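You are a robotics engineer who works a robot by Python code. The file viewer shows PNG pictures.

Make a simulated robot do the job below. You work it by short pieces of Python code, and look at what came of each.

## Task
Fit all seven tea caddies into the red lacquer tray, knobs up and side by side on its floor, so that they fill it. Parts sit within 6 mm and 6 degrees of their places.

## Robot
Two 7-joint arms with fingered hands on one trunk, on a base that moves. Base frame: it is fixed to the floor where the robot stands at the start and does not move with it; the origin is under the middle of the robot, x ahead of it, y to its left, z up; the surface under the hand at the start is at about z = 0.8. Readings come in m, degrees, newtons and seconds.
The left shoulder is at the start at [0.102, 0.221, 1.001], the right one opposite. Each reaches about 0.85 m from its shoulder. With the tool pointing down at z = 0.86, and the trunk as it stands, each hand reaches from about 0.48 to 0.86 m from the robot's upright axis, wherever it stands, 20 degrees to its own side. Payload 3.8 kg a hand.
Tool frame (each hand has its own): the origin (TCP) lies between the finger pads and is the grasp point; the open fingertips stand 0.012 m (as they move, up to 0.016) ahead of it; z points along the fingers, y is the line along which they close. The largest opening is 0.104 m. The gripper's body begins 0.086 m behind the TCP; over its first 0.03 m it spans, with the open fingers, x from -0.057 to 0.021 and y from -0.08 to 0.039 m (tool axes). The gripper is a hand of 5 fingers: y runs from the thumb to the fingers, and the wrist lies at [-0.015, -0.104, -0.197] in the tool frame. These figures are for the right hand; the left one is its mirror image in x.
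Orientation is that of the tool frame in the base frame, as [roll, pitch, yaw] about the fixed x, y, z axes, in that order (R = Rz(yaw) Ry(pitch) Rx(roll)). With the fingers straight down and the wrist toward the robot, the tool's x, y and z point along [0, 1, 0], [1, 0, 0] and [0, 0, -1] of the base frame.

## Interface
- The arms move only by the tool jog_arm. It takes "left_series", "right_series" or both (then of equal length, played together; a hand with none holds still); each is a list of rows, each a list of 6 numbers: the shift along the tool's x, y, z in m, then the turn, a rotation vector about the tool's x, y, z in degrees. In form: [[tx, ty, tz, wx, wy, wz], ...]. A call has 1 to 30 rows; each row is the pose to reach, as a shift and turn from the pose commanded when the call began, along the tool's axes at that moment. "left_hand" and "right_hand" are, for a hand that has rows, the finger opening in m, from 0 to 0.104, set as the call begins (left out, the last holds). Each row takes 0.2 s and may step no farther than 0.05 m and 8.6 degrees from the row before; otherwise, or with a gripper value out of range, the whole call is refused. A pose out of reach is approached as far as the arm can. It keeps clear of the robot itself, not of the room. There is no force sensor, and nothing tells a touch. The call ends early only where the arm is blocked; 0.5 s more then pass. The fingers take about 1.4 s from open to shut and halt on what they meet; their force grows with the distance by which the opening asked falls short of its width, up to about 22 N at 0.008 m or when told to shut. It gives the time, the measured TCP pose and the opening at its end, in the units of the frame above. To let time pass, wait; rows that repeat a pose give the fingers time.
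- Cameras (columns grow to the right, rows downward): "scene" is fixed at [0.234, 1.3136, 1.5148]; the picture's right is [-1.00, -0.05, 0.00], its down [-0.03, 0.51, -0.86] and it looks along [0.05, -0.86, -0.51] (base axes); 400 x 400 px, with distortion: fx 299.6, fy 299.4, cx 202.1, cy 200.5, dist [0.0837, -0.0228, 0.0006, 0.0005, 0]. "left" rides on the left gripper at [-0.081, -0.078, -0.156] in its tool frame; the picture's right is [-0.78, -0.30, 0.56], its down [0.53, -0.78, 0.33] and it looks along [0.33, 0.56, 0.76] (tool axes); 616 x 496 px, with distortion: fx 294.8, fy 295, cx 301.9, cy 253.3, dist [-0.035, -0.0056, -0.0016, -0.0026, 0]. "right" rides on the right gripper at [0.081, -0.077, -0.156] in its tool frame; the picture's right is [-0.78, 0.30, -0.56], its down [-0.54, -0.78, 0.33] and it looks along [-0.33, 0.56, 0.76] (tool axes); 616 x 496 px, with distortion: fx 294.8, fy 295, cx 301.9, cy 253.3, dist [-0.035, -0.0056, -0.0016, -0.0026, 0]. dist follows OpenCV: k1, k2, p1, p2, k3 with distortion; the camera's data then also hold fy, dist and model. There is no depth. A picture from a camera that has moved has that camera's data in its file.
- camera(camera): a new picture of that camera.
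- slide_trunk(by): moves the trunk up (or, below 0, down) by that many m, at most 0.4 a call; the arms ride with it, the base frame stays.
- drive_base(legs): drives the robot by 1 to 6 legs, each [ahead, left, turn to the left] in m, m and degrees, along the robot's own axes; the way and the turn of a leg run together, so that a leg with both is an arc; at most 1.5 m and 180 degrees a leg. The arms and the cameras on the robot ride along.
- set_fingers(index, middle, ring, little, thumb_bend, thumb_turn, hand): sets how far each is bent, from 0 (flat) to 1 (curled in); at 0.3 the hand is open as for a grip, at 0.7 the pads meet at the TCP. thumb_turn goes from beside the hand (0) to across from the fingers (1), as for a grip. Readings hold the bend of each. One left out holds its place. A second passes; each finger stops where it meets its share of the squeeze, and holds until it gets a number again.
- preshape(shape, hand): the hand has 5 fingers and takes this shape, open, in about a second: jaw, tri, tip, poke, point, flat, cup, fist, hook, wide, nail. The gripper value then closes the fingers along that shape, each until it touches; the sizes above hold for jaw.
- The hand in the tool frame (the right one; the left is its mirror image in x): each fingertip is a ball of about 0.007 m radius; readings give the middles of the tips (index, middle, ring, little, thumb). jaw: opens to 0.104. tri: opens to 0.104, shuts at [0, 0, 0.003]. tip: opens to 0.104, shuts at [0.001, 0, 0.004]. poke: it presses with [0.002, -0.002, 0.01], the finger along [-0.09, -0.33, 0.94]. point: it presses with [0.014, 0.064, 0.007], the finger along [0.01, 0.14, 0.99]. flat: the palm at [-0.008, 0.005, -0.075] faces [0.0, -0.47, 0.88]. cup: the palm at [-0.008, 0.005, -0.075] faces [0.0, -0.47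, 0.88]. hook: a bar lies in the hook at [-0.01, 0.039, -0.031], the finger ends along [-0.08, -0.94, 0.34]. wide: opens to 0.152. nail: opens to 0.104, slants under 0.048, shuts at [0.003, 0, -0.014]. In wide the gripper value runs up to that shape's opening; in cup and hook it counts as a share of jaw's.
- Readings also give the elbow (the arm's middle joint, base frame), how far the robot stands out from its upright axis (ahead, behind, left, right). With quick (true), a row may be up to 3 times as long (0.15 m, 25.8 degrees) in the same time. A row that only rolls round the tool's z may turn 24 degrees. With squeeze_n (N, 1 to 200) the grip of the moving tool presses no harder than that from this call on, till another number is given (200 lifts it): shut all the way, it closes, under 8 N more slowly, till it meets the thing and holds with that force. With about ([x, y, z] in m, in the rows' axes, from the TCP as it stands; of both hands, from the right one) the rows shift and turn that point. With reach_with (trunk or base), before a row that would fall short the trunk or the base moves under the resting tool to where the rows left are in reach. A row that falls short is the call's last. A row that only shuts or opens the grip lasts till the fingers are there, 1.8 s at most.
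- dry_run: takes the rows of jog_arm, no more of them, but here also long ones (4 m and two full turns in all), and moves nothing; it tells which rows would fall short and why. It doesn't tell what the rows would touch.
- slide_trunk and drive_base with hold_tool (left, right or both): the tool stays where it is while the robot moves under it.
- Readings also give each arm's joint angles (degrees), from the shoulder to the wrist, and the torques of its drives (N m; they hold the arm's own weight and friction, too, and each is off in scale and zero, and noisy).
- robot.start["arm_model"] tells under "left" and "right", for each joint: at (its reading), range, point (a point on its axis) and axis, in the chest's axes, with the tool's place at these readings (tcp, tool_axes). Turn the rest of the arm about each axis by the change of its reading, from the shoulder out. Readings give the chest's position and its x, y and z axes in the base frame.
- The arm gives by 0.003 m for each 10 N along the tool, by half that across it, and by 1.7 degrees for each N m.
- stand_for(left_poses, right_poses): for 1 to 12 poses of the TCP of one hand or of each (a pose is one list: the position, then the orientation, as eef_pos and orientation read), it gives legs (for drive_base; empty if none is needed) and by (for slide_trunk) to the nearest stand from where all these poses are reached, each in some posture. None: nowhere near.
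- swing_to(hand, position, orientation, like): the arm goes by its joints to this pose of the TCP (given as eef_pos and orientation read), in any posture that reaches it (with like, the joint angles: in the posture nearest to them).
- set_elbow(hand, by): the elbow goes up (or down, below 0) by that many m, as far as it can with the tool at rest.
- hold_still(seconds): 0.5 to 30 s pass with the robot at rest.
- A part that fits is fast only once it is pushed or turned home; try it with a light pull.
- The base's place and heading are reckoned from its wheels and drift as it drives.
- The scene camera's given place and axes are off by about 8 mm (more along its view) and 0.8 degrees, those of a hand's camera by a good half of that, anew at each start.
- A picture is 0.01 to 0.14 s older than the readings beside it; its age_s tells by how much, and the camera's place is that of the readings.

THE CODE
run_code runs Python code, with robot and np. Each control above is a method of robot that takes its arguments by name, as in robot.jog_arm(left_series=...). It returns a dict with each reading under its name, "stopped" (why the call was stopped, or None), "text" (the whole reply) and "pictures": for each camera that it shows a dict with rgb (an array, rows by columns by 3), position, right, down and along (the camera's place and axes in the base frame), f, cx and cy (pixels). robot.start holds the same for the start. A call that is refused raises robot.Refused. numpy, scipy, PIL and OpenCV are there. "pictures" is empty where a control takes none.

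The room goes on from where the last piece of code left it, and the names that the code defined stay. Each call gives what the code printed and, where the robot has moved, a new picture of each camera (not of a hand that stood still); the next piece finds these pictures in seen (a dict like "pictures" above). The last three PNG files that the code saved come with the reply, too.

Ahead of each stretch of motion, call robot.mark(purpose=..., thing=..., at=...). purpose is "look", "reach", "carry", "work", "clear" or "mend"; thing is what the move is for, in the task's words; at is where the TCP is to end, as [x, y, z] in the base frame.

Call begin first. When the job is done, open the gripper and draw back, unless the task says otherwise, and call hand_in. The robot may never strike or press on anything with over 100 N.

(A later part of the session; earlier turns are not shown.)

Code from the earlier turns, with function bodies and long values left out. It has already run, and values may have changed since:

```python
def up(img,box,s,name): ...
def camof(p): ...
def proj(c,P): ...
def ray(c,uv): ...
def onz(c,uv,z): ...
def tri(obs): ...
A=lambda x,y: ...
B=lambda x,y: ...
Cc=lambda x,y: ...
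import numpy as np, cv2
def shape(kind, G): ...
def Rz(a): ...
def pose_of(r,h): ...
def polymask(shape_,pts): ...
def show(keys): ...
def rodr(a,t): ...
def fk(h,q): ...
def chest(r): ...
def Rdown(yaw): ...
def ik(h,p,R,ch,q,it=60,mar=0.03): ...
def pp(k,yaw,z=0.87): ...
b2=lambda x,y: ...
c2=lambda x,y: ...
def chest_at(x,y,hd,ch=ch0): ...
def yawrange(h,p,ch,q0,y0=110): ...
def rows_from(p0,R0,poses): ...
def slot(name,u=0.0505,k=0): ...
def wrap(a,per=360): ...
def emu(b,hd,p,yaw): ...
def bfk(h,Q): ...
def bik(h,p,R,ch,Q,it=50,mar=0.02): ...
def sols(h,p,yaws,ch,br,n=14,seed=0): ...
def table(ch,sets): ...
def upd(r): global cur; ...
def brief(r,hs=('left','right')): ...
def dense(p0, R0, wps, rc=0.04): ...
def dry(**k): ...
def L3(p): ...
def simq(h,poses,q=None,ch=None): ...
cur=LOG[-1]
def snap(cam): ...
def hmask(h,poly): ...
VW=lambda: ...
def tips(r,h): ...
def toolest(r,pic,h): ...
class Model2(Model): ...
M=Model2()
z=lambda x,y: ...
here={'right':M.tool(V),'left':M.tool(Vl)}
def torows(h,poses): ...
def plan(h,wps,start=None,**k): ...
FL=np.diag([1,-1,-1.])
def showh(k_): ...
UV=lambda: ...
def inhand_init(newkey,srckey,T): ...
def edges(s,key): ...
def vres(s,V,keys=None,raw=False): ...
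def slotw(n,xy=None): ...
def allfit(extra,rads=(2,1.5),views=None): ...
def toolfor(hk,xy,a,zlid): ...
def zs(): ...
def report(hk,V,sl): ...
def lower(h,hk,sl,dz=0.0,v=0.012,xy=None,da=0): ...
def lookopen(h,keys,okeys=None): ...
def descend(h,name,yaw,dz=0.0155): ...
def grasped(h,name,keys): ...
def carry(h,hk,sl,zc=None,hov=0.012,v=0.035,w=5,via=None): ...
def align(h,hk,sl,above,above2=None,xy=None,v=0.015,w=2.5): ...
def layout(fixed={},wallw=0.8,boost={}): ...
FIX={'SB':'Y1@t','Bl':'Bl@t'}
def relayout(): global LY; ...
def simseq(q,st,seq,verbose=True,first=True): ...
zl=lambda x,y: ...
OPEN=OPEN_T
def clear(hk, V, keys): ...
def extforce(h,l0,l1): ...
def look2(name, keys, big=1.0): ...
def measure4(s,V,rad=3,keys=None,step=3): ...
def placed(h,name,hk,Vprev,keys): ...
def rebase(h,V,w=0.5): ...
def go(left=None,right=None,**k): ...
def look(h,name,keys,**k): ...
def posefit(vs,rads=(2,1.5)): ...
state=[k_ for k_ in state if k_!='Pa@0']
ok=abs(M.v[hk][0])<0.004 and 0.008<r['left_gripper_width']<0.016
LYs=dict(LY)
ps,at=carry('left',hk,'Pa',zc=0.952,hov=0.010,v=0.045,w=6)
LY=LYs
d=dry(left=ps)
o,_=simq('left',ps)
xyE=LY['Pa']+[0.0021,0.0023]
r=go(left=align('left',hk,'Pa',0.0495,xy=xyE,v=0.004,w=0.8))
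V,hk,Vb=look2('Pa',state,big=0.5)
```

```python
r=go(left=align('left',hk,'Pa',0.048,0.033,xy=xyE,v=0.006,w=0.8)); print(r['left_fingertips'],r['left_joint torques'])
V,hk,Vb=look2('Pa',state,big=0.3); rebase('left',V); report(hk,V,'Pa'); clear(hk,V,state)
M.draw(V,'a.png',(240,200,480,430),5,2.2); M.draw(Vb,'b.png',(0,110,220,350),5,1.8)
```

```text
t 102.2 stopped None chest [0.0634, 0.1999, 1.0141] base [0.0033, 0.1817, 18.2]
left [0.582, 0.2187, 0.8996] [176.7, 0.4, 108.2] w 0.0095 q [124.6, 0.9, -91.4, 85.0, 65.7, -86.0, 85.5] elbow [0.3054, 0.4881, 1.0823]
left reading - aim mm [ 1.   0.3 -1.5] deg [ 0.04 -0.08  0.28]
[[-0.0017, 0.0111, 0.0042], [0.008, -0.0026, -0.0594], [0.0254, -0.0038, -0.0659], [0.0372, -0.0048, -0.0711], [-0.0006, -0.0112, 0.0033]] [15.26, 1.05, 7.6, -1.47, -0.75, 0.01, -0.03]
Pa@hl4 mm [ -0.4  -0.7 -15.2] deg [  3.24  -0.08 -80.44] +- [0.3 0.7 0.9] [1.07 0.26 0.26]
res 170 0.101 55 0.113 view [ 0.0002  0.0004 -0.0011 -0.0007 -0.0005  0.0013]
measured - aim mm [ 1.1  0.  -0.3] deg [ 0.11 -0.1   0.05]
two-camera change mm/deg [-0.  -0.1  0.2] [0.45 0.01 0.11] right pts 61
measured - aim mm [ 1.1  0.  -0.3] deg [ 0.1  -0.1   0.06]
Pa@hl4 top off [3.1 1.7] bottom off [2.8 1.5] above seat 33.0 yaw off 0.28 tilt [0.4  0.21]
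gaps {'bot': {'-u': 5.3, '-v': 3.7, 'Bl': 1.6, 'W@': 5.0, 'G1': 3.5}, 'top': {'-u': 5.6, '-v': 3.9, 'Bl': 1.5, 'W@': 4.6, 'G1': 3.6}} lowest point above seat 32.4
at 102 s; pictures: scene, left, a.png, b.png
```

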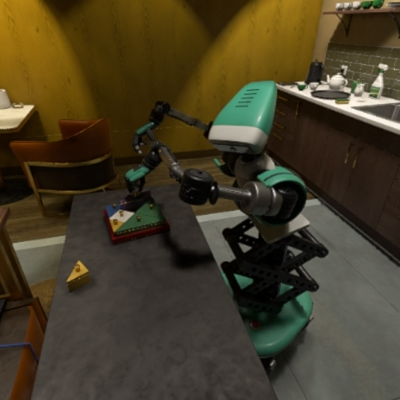

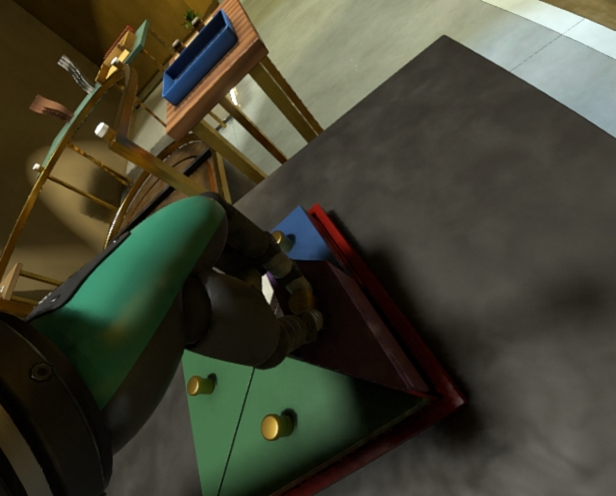

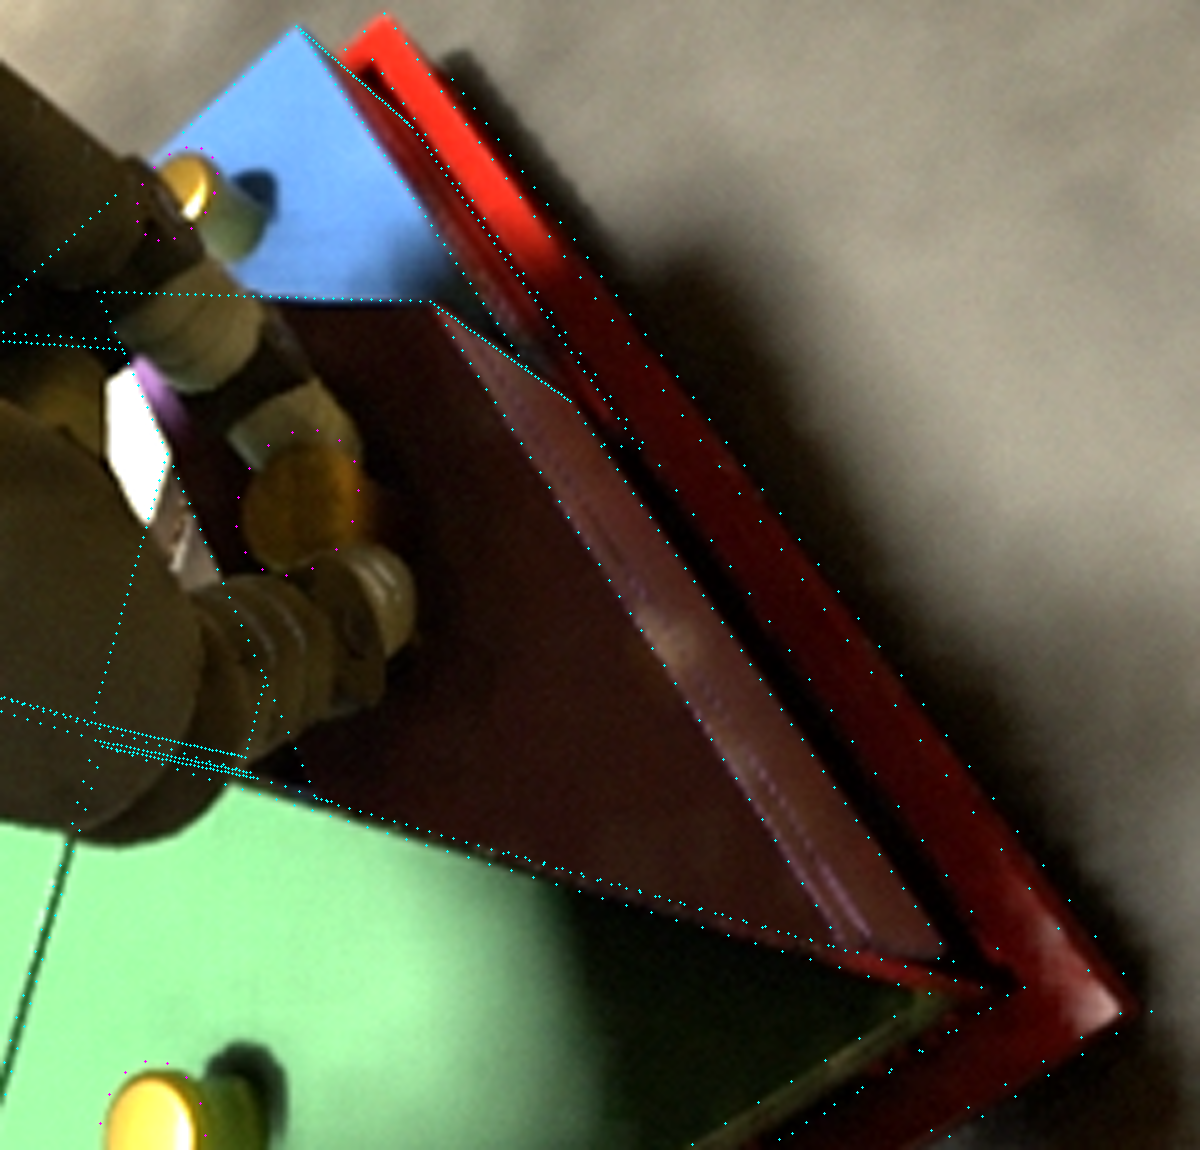

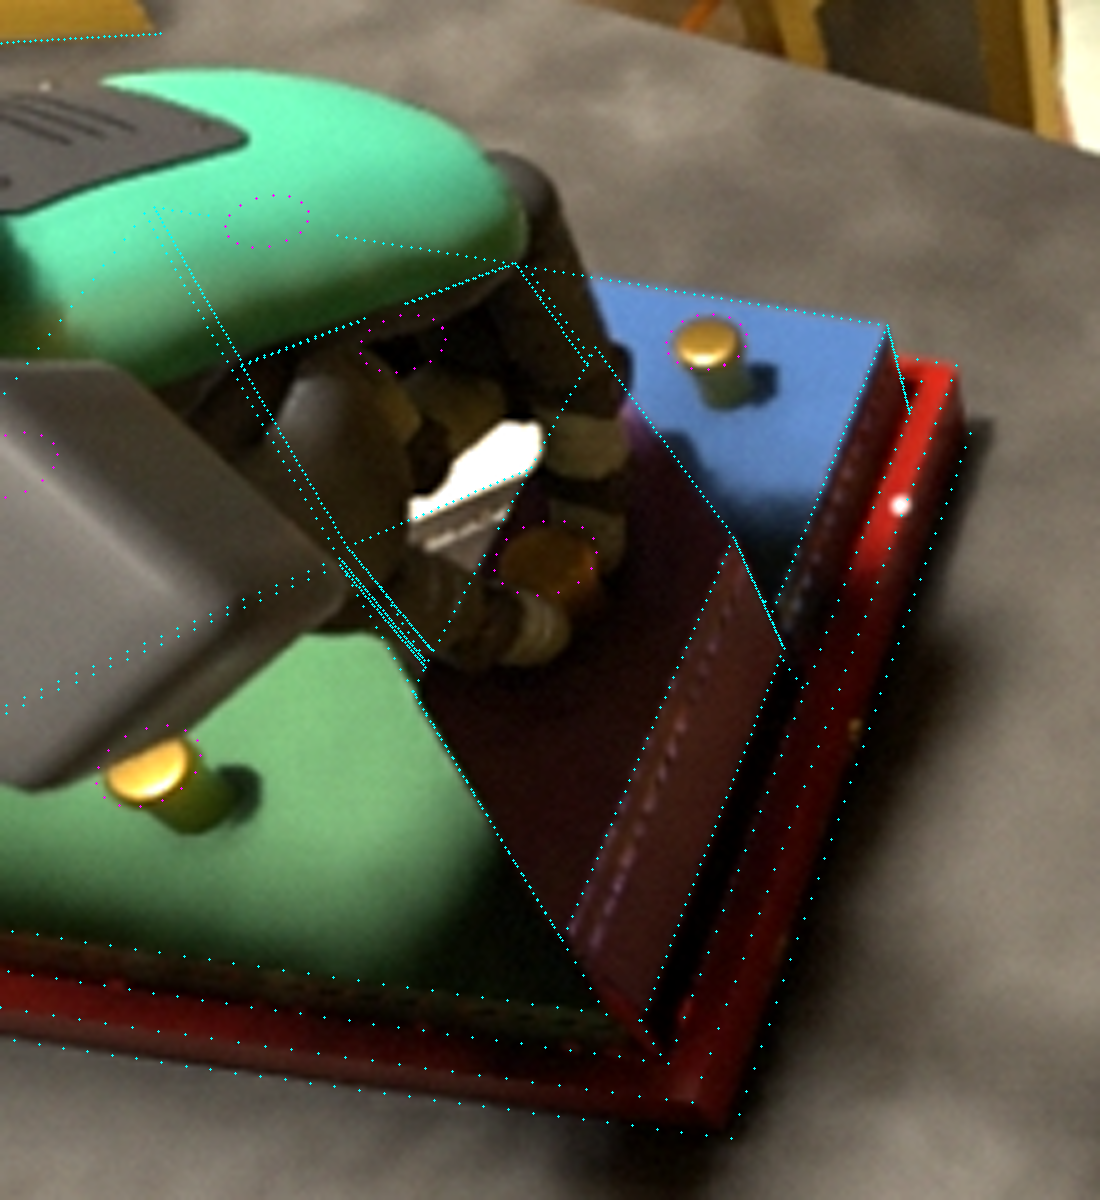

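```python
def tp(hk,sl,xy,above):
    c,a=slotw(sl,xy); cy=np.arctan2(*(here['left'][1]@FL)[[1,0],0])+M.v[hk][5]
    a=cy+np.radians(wrap(np.degrees(a-cy),{'W':90,'Pa':180}.get(sl,360))); T=toolfor(hk,c,a,zs()['seat']+above); return (T[0],T[1],0.002)
M.v[hk]=np.mean([M.v['Pa@hl%d'%i] for i in(2,3,4)],0)
ps=plan('left',[tp(hk,'Pa',LY['Pa']+[0.0018,0.002],0.029),tp(hk,'Pa',LY['Pa']+[0.0018,0.002],0.005),tp(hk,'Pa',LY['Pa']+[0,-0.0003],0.002),tp(hk,'Pa',LY['Pa']+[0,-0.0003],0.0003)[:2]],v=0.007,w=1)
r=go(left=ps); print(r['left_fingertips'],r['left_joint torques'])
V,hk,Vb=look2('Pa',state,big=0.3); rebase('left',V); report(hk,V,'Pa'); clear(hk,V,state)
M.draw(V,'a.png',(240,200,480,430),5,2.2); M.draw(Vb,'b.png',(0,110,220,350),5,1.8)
```

```text
t 104.5 stopped None chest [0.0629, 0.1999, 1.0155] base [0.0034, 0.1818, 18.2]
left [0.5787, 0.2158, 0.8681] [176.7, 0.4, 108.1] w 0.0085 q [121.6, 0.8, -93.4, 86.6, 62.8, -84.7, 88.1] elbow [0.3106, 0.4882, 1.065]
left reading - aim mm [-1.7  0.5 -0.1] deg [0.   0.03 0.26]
[[-0.0017, 0.0111, 0.0042], [0.0077, -0.0016, -0.0582], [0.0254, -0.0038, -0.0659], [0.0372, -0.0048, -0.0711], [-0.0006, -0.0121, 0.0027]] [13.67, 0.84, 6.74, -1.33, -0.66, 0.27, -0.03]
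Pa@hl5 mm [  0.3  -0.2 -15. ] deg [  4.83   0.08 -79.21] +- [0.4 0.8 0.9] [2.19 1.92 0.63]
res 152 0.073 15 0.173 view [ 0.0002  0.0005 -0.0004  0.     -0.0007 -0.0003]
measured - aim mm [-0.2  0.5 -0.5] deg [-0.02  0.03  0.06]
two-camera change mm/deg [ 0.   0.4 -0.3] [-2.   -1.24 -0.58] right pts 0
measured - aim mm [-0.2  0.5 -0.5] deg [-0.02  0.03  0.05]
Pa@hl5 top off [-0.8  1. ] bottom off [-0.3  1.5] above seat -0.5 yaw off 0.77 tilt [-0.58 -0.65]
gaps {'bot': {'-u': 2.4, '-v': 3.1, 'Bl': 3.9, 'W@': 6.9, 'G1': 1.3}, 'top': {'-u': 2.0, '-v': 2.6, 'Bl': 3.9, 'W@': 7.5, 'G1': 1.3}} lowest point above seat -1.5
at 105 s; pictures: scene, left, a.png, b.png
```

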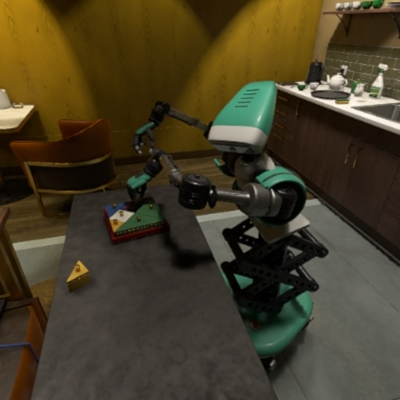

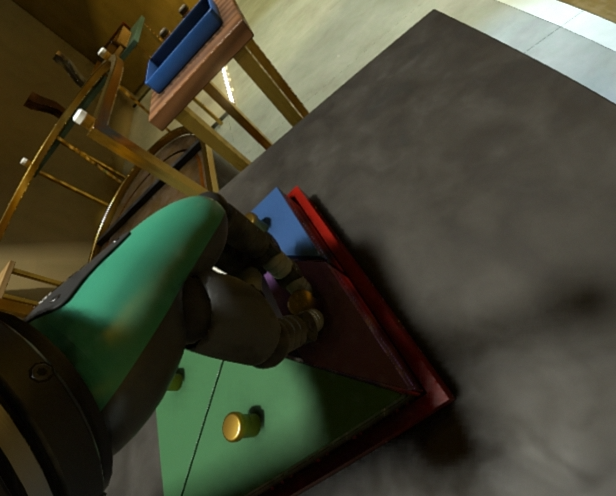

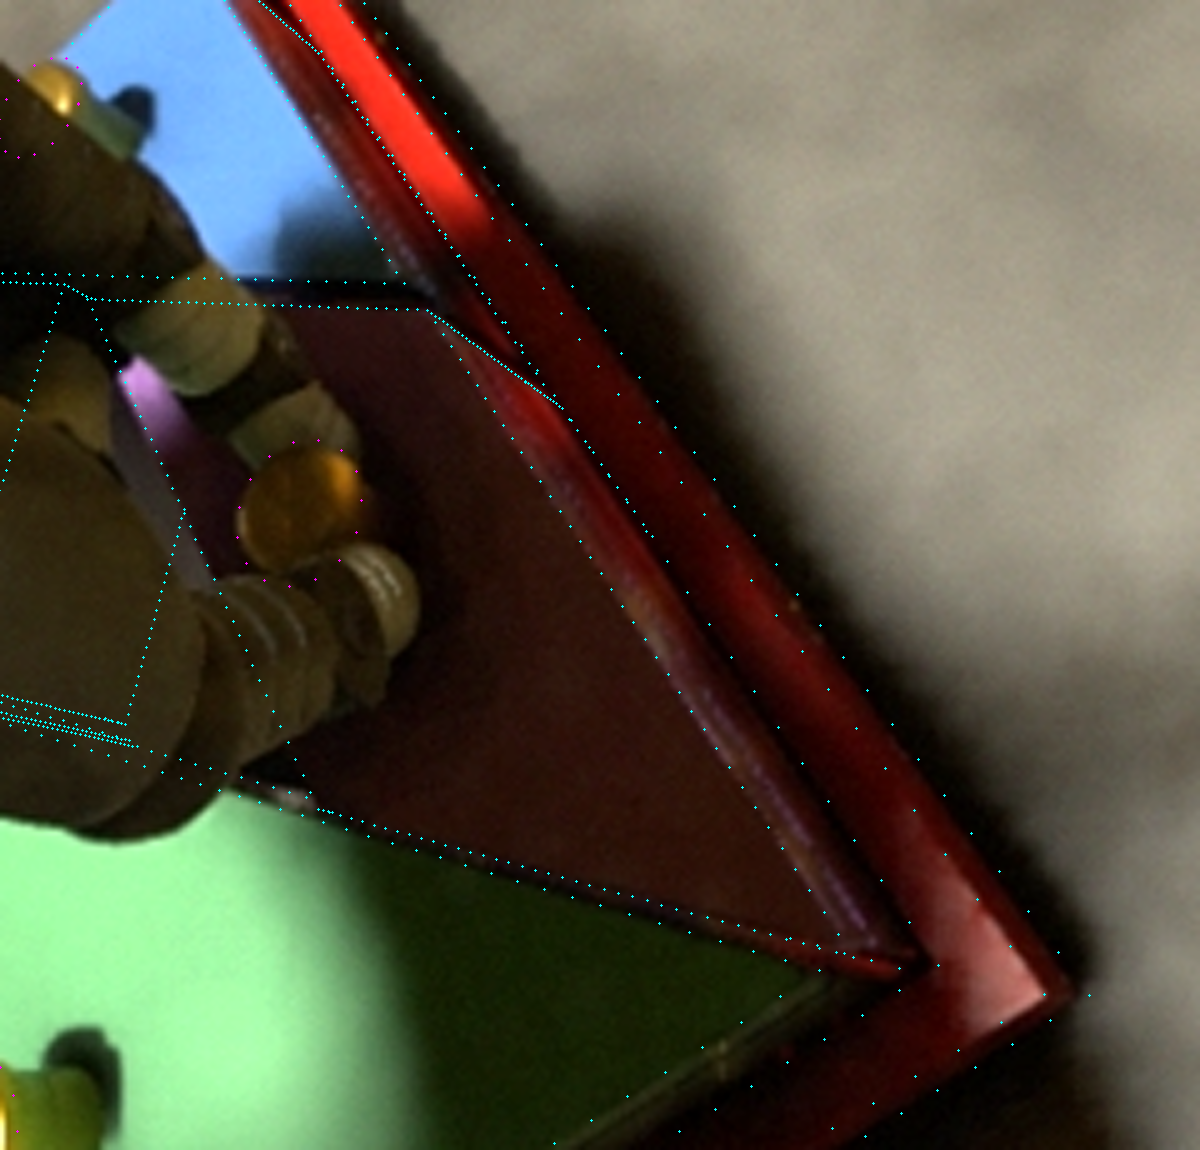

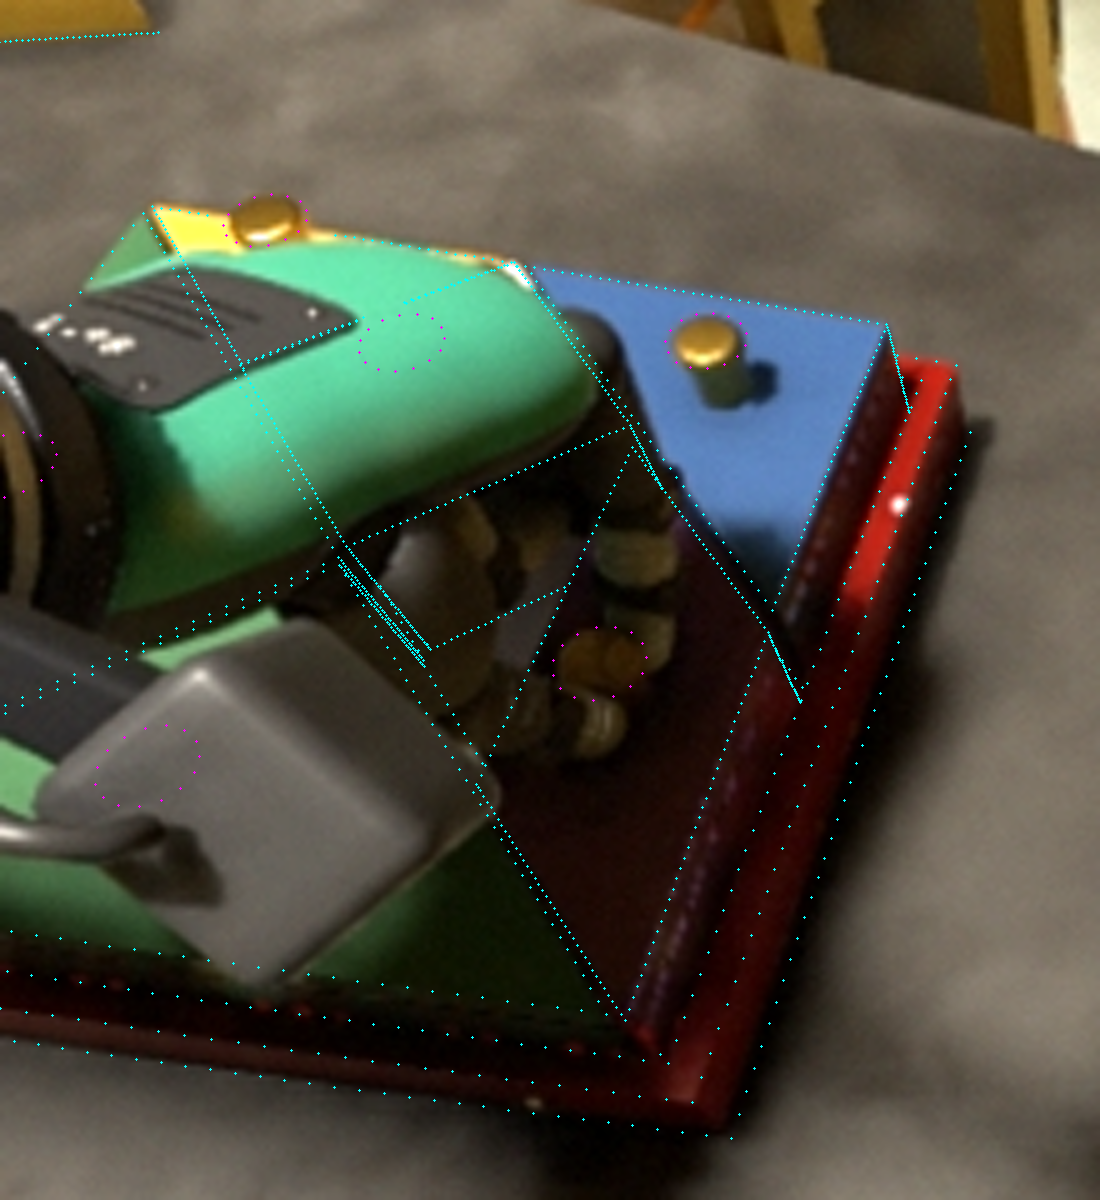

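```python
robot.mark(purpose='clear',thing='purple tea caddy',at=L3(here['left'][0]+[0,0,0.05]))
r=go(left=[here['left']],left_hand=0.034)
c,a=slotw('Pa'); M.add('Pa@t',[c[0],c[1],a],[.004,.004,.1]); state=state+['Pa@t']; FIX['Pa']='Pa@t'
k=M.v['Y2@0']; p0=here['left'][0]
ps=plan('left',[([p0[0],p0[1],0.925],Rdown(108),0.03),([k[0],k[1],0.925],Rdown(112),0.025),([k[0],k[1],0.90],Rdown(112))],v=0.048,w=7.5)
d=dry(left=ps+plan('left',[([k[0],k[1],0.86],Rdown(112))],start=ps[-1])); o,_=simq('left',ps); print(len(ps),o[-1],min(x[2][2] for x in o))
if 'every row' in d['text']:
    robot.mark(purpose='reach',thing='small yellow tea caddy (far left)',at=L3([k[0],k[1],0.861]))
    r=go(left=ps)
    V=lookopen('left',state)
    _,pr_=snap('right'); VR=M.addview(pr_,'right',state,cur,mask=hmask('right',OPEN),base='base1'); M.fit(['view%d'%VR['i']],[VR],rads=(4,3,2))
    M.fit(['Pa@t','Y2@0','view%d'%VR['i'],'view%d'%V['i']],[V,VR],rads=(3,2,1.5)); report('Pa@t',VR,'Pa'); relayout()
    M.draw(V,'a.png',(130,0,616,496),2.5,1.5,extra=[M.tips(V)]); M.draw(VR,'b.png',(0,110,220,350),5,1.5)
```

```text
t 106.2 stopped None chest [0.0626, 0.1997, 1.0155] base [0.0034, 0.1817, 18.2]
left [0.5787, 0.2154, 0.8683] [176.8, 0.4, 108.1] w 0.0336 q [121.6, 0.7, -93.4, 86.5, 62.8, -84.7, 88.1] elbow [0.3094, 0.4856, 1.0665]
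left reading - aim mm [-1.5 -0.1  0.3] deg [-0.02  0.12  0.24]
every row is in reach
left fingertips at the last pose, as now bent (base frame): [[0.687, 0.634, 0.856], [0.657, 0.631, 0.907], [0.648, 0.645, 0.916], [0.643, 0.655, 0.922], [0.64, 0.615, 0.857]]
14 (True, array([118.,  31., -89.,  58.,  74., -68.,  34.]), array([0.239, 0.623, 1.044])) 1.044
t 109.8 stopped None chest [0.0638, 0.201, 1.0136] base [0.0034, 0.1818, 18.2]
left [0.6647, 0.6248, 0.8994] [-180.0, 0.1, 112.0] w 0.0332 q [117.2, 32.0, -87.5, 59.7, 72.6, -68.2, 34.2] elbow [0.2383, 0.6267, 1.0415]
left reading - aim mm [-1.3  1.2 -0.6] deg [-0.09 -0.04  0.  ]
view [ 0.0003  0.0001 -0.0013  0.0003  0.0002  0.0002]
Pa@t top off [-0.9  1.3] bottom off [-0.9  1.3] above seat 0.0 yaw off 1.15 tilt [0. 0.]
from nominal {'Pa': [-3.2, 0.2], 'Bl': [1.2, 1.1], 'SA': [0.6, 1.9], 'W': [1.8, 2.5], 'SB': [1.1, 1.5], 'LA': [-1.2, 1.4], 'LB': [-0.5, 1.3]}
{'Pa-wall': 2.0, 'Pa-wall#1': 2.4, 'Bl-wall': 2.4, 'Bl-Pa': 3.7, 'SA-Pa': 1.7, 'SA-Bl': 3.2, 'W-wall': 2.1, 'W-Bl': 1.6, 'W-SA': 2.7, 'SB-wall': 2.2, 'SB-wall#12': 3.1, 'SB-Bl': 3.9, 'SB-W': 0.3, 'LA-wall': 3.3, 'LA-wall#16': 2.1, 'LA-Pa': 1.0, 'LA-SA': 2.5, 'LB-wall#22': 2.0, 'LB-SA': 1.8, 'LB-W': 2.3, 'LB-SB': 2.6, 'LB-LA': 2.0}
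at 110 s; pictures: scene, left, a.png, b.png
```

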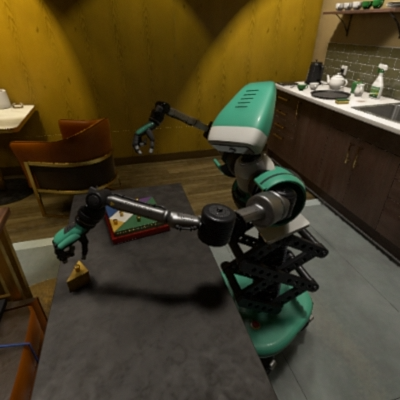

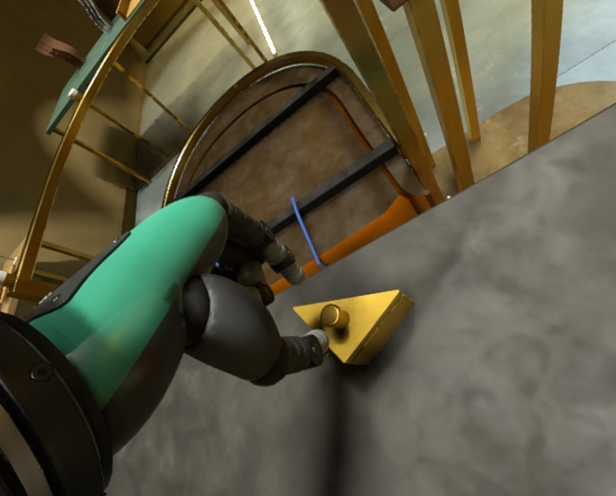

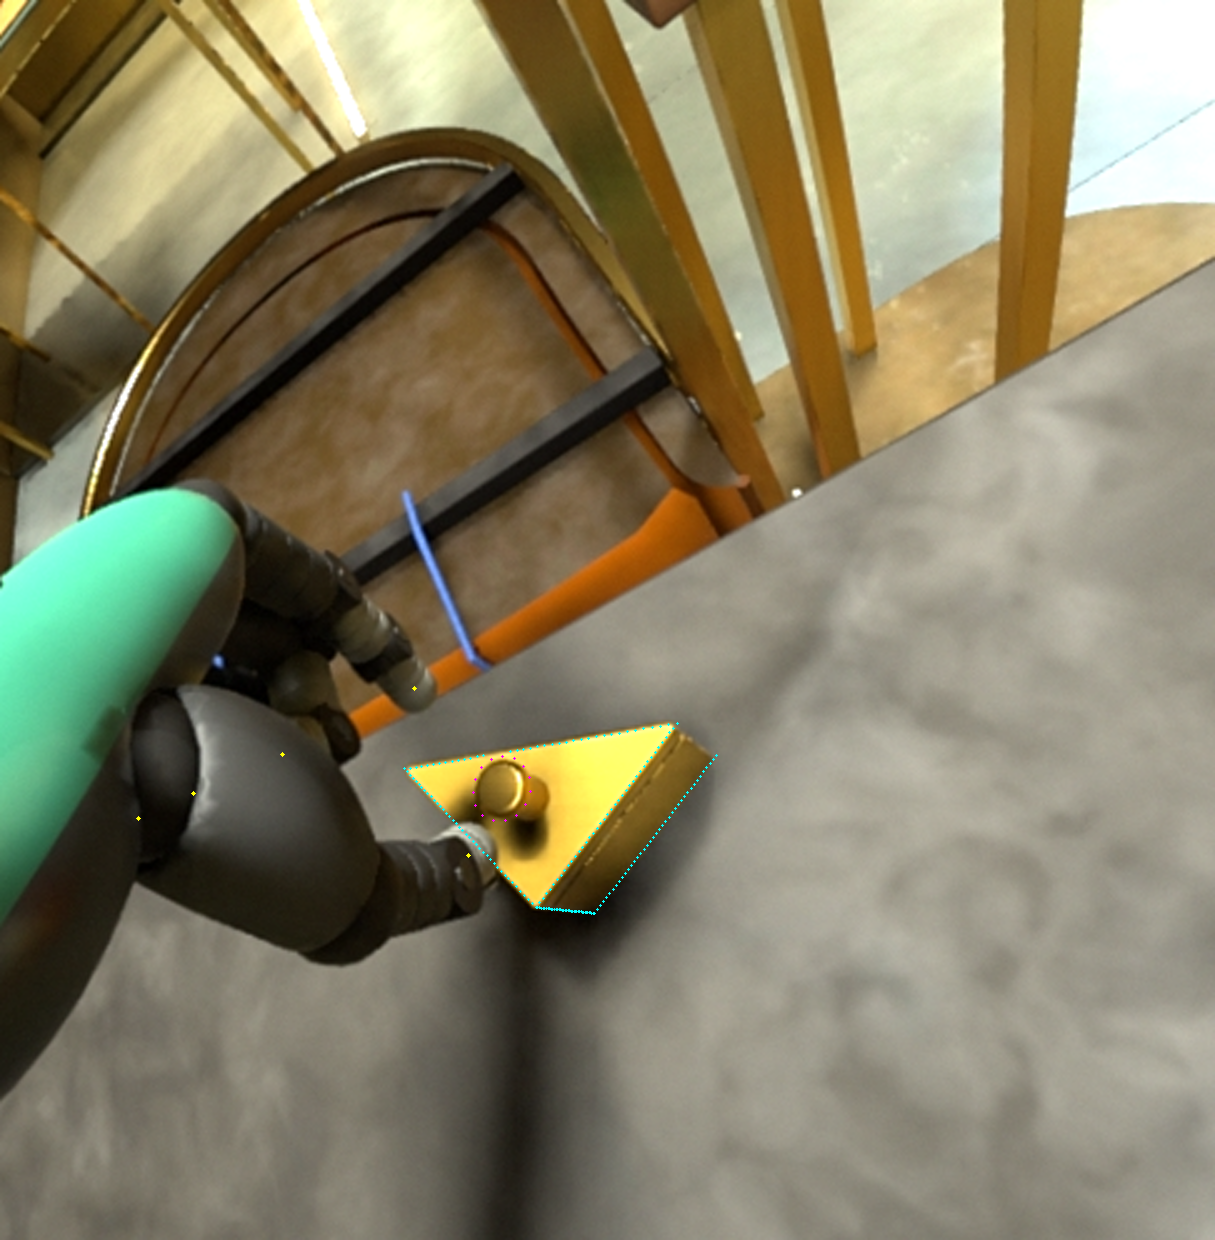

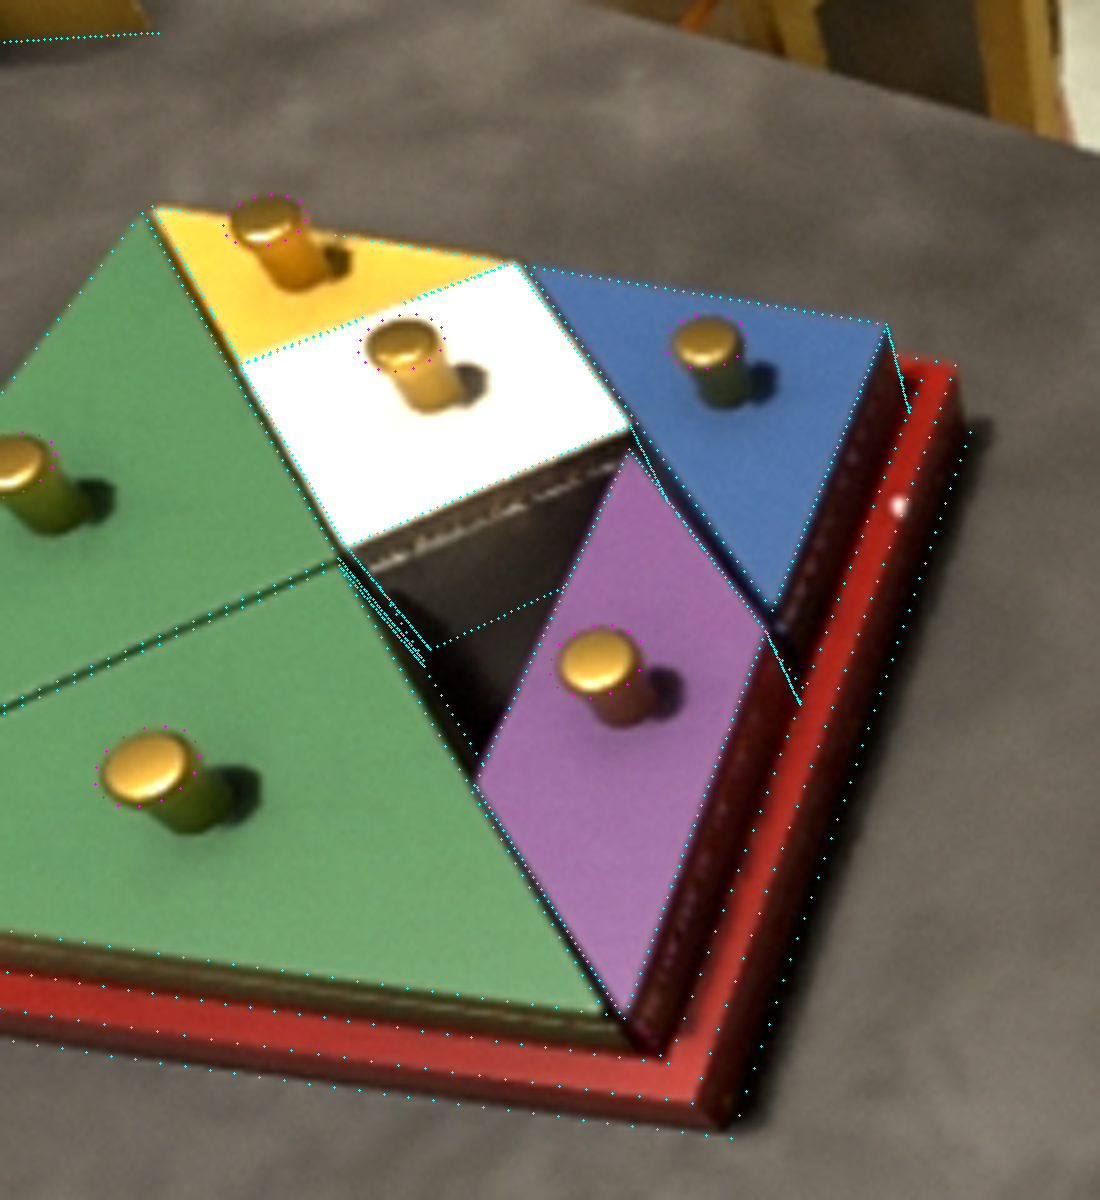

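```python
rebase('left',V)
r=go(left=descend('left','Y2',112,dz=0.016))
V=lookopen('left',state); rebase('left',V); T=M.tool(V)
kh=(T[1]@FL).T@(M.frame('Y2@0')[0]-T[0]); print('knob in hand frame mm',(kh*1000).round(1))
M.draw(V,'a.png',(200,180,440,440),4,1.5,extra=[M.tips(V)])
```

```text
measured - aim mm [ 0.8  0.9 -1.2] deg [-0.08 -0.12 -0.19]
t 110.8 stopped None chest [0.064, 0.2011, 1.0131] base [0.0034, 0.1818, 18.2]
left [0.6637, 0.624, 0.8621] [-180.0, -0.1, 111.9] w 0.0332 q [115.0, 33.5, -90.2, 62.5, 71.7, -64.5, 37.0] elbow [0.2356, 0.6339, 1.0293]
left reading - aim mm [-2.1  0.4  1.3] deg [ 0.09  0.04 -0.1 ]
view [-0.0002  0.      0.0003  0.     -0.0007 -0.0004]
measured - aim mm [ 0.2 -0.3  0.6] deg [ 0.06 -0.03 -0.27]
knob in hand frame mm [  0.3   0.1 -16.6]
at 111 s; pictures: scene, left, a.png
```

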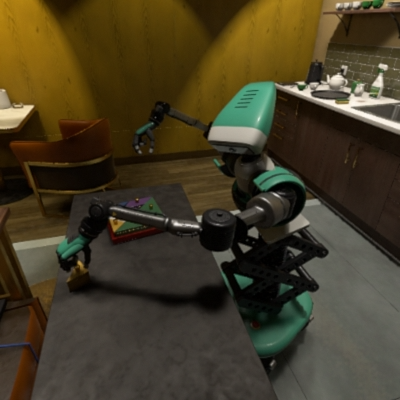

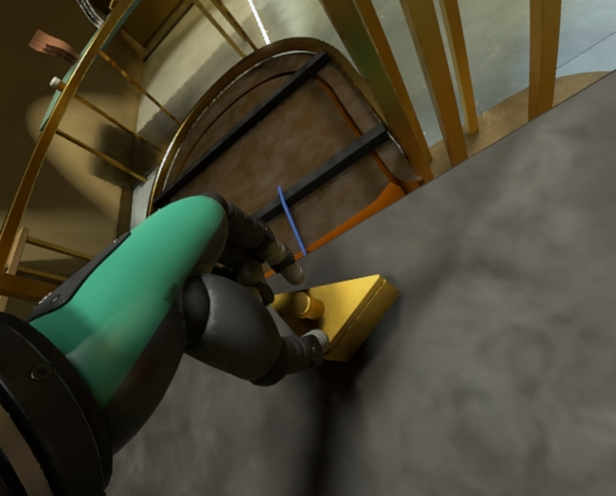

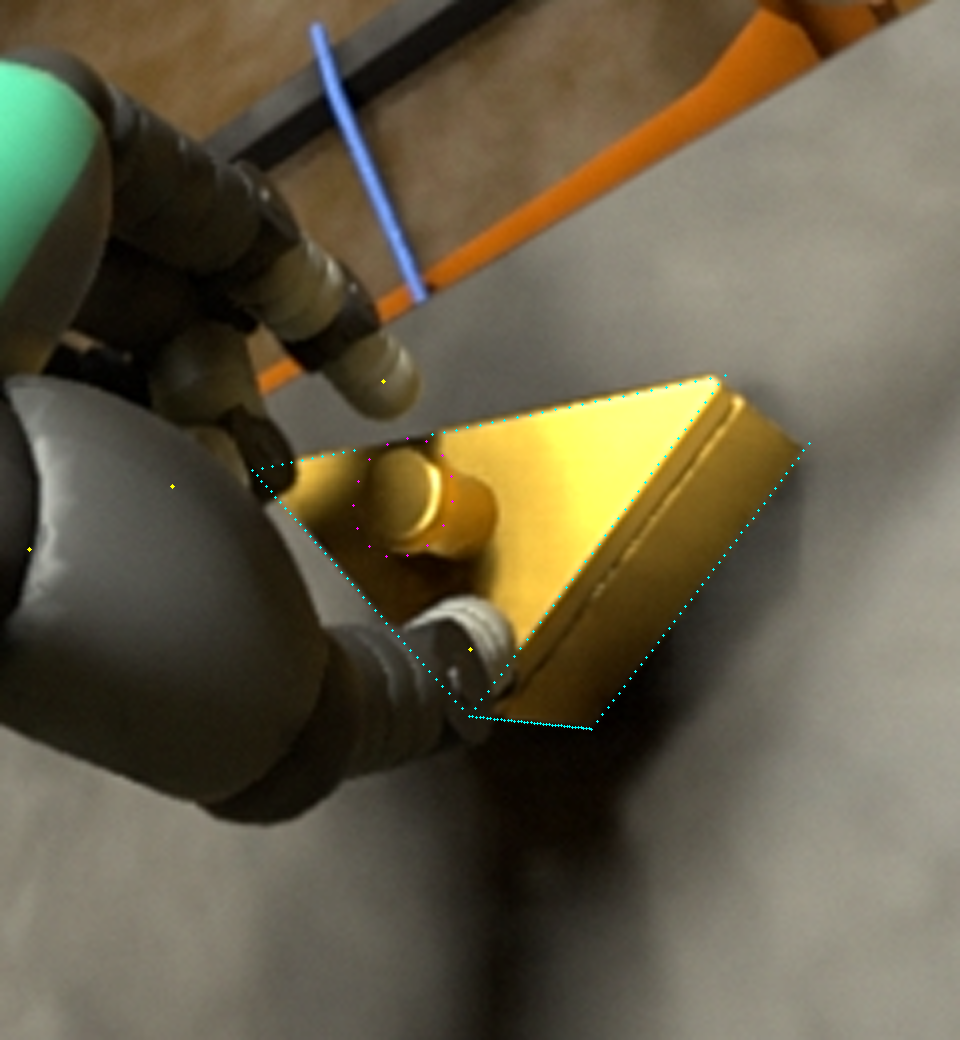

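```python
r=go(left=[here['left']],left_hand=0.0,squeeze_n=16); print(r['left_fingertips'],r['left_bend'])
state=[k_ for k_ in state if k_!='Y2@0']
V,hk=grasped('left','Y2',state)
M.draw(V,'b.png',(200,180,500,460),3,1.5,extra=[M.tips(V)])
ok=abs(M.v[hk][0])<0.004 and 0.007<r['left_gripper_width']<0.016
ps,at=carry('left',hk,'SA',zc=0.952,hov=0.009,v=0.04,w=6)
d=dry(left=ps+[tp(hk,'SA',LY['SA'],0)[:2]]); print(len(ps)); o,_=simq('left',ps); print(o[-1],min(x[2][2] for x in o))
if ok and 'every row' in d['text']:
    robot.mark(purpose='carry',thing='last small yellow tea caddy into the tray',at=L3(at))
    r=go(left=ps); print(r['left_fingertips'])
    V,hk,Vb=look2('Y2',state,big=2); rebase('left',V); report(hk,V,'SA'); clear(hk,V,state)
    M.draw(V,'a.png',(200,130,560,460),3.3,1.7); M.draw(Vb,'b.png',(0,110,220,350),5,1.6)
```

```text
t 113.2 stopped None chest [0.0641, 0.2005, 1.0138] base [0.0034, 0.1818, 18.2]
left [0.6649, 0.6237, 0.8619] [-179.9, 0.0, 112.0] w 0.0091 q [115.1, 33.3, -90.1, 62.2, 71.8, -64.5, 36.8] elbow [0.2356, 0.6339, 1.0293]
left reading - aim mm [-1.   0.3  0.8] deg [-0.07  0.11  0.14]
[[-0.0001, 0.0091, 0.0043], [0.0094, -0.0017, -0.0584], [0.0254, -0.0063, -0.064], [0.0357, -0.0063, -0.0707], [0.0, -0.0137, 0.0017]] [0.68, 1.0, 1.0, 1.0, 0.65, 1.0]
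Y2@hl0 mm [  0.1   1.6 -15.8] deg [  3.36  -0.71 -22.91] +- [0.2 0.3 0.7] [0.33 0.61 0.33]
turned -2.9
every row is in reach
left fingertips at the last pose, as now bent (base frame): [[0.593, 0.261, 0.865], [0.589, 0.279, 0.927], [0.596, 0.294, 0.932], [0.602, 0.303, 0.938], [0.576, 0.277, 0.866]]
18
(True, array([116.,  20., -80.,  86.,  89., -63.,  10.]), array([0.277, 0.577, 1.039])) 1.029
t 117.1 stopped None chest [0.0666, 0.2007, 1.0125] base [0.0034, 0.1818, 18.2]
left [0.5877, 0.2679, 0.9254] [176.7, 1.0, 50.4] w 0.0085 q [116.4, 19.7, -80.3, 85.4, 90.1, -62.8, 10.6] elbow [0.2796, 0.5765, 1.0421]
left reading - aim mm [1.  0.2 2.1] deg [-0.19  0.23  0.14]
[[-0.0001, 0.0091, 0.0043], [0.0087, -0.0022, -0.0594], [0.0252, -0.0039, -0.0648], [0.0366, -0.0055, -0.0704], [-0.0019, -0.0129, 0.0016]]
Y2@hl1 mm [ -1.    1.4 -15.6] deg [  3.63  -0.84 -17.27] +- [0.2 0.3 0.6] [0.52 0.85 0.46]
res 510 0.119 89 0.061 view [-0.0008 -0.0003  0.0002 -0.001   0.0002 -0.0006]
measured - aim mm [1.  0.8 1.2] deg [-0.24  0.17  0.05]
two-camera change mm/deg [-0.2  0.5  1.1] [-0.45  0.54 -0.29] right pts 50
measured - aim mm [1.  0.8 1.2] deg [-0.24  0.17  0.05]
Y2@hl1 top off [-0.1  0. ] bottom off [-0.6 -0.3] above seat 57.0 yaw off 5.39 tilt [0.56 0.46]
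gaps {'bot': {'Bl': 5.9, 'W@': -0.6, 'G2': 3.4, 'G1': 0.5, 'Pa': -1.3}, 'top': {'Bl': 5.8, 'W@': -1.1, 'G2': 2.8, 'G1': 0.5, 'Pa': -0.9}} lowest point above seat 56.6
at 117 s; pictures: scene, left, a.png, b.png
```

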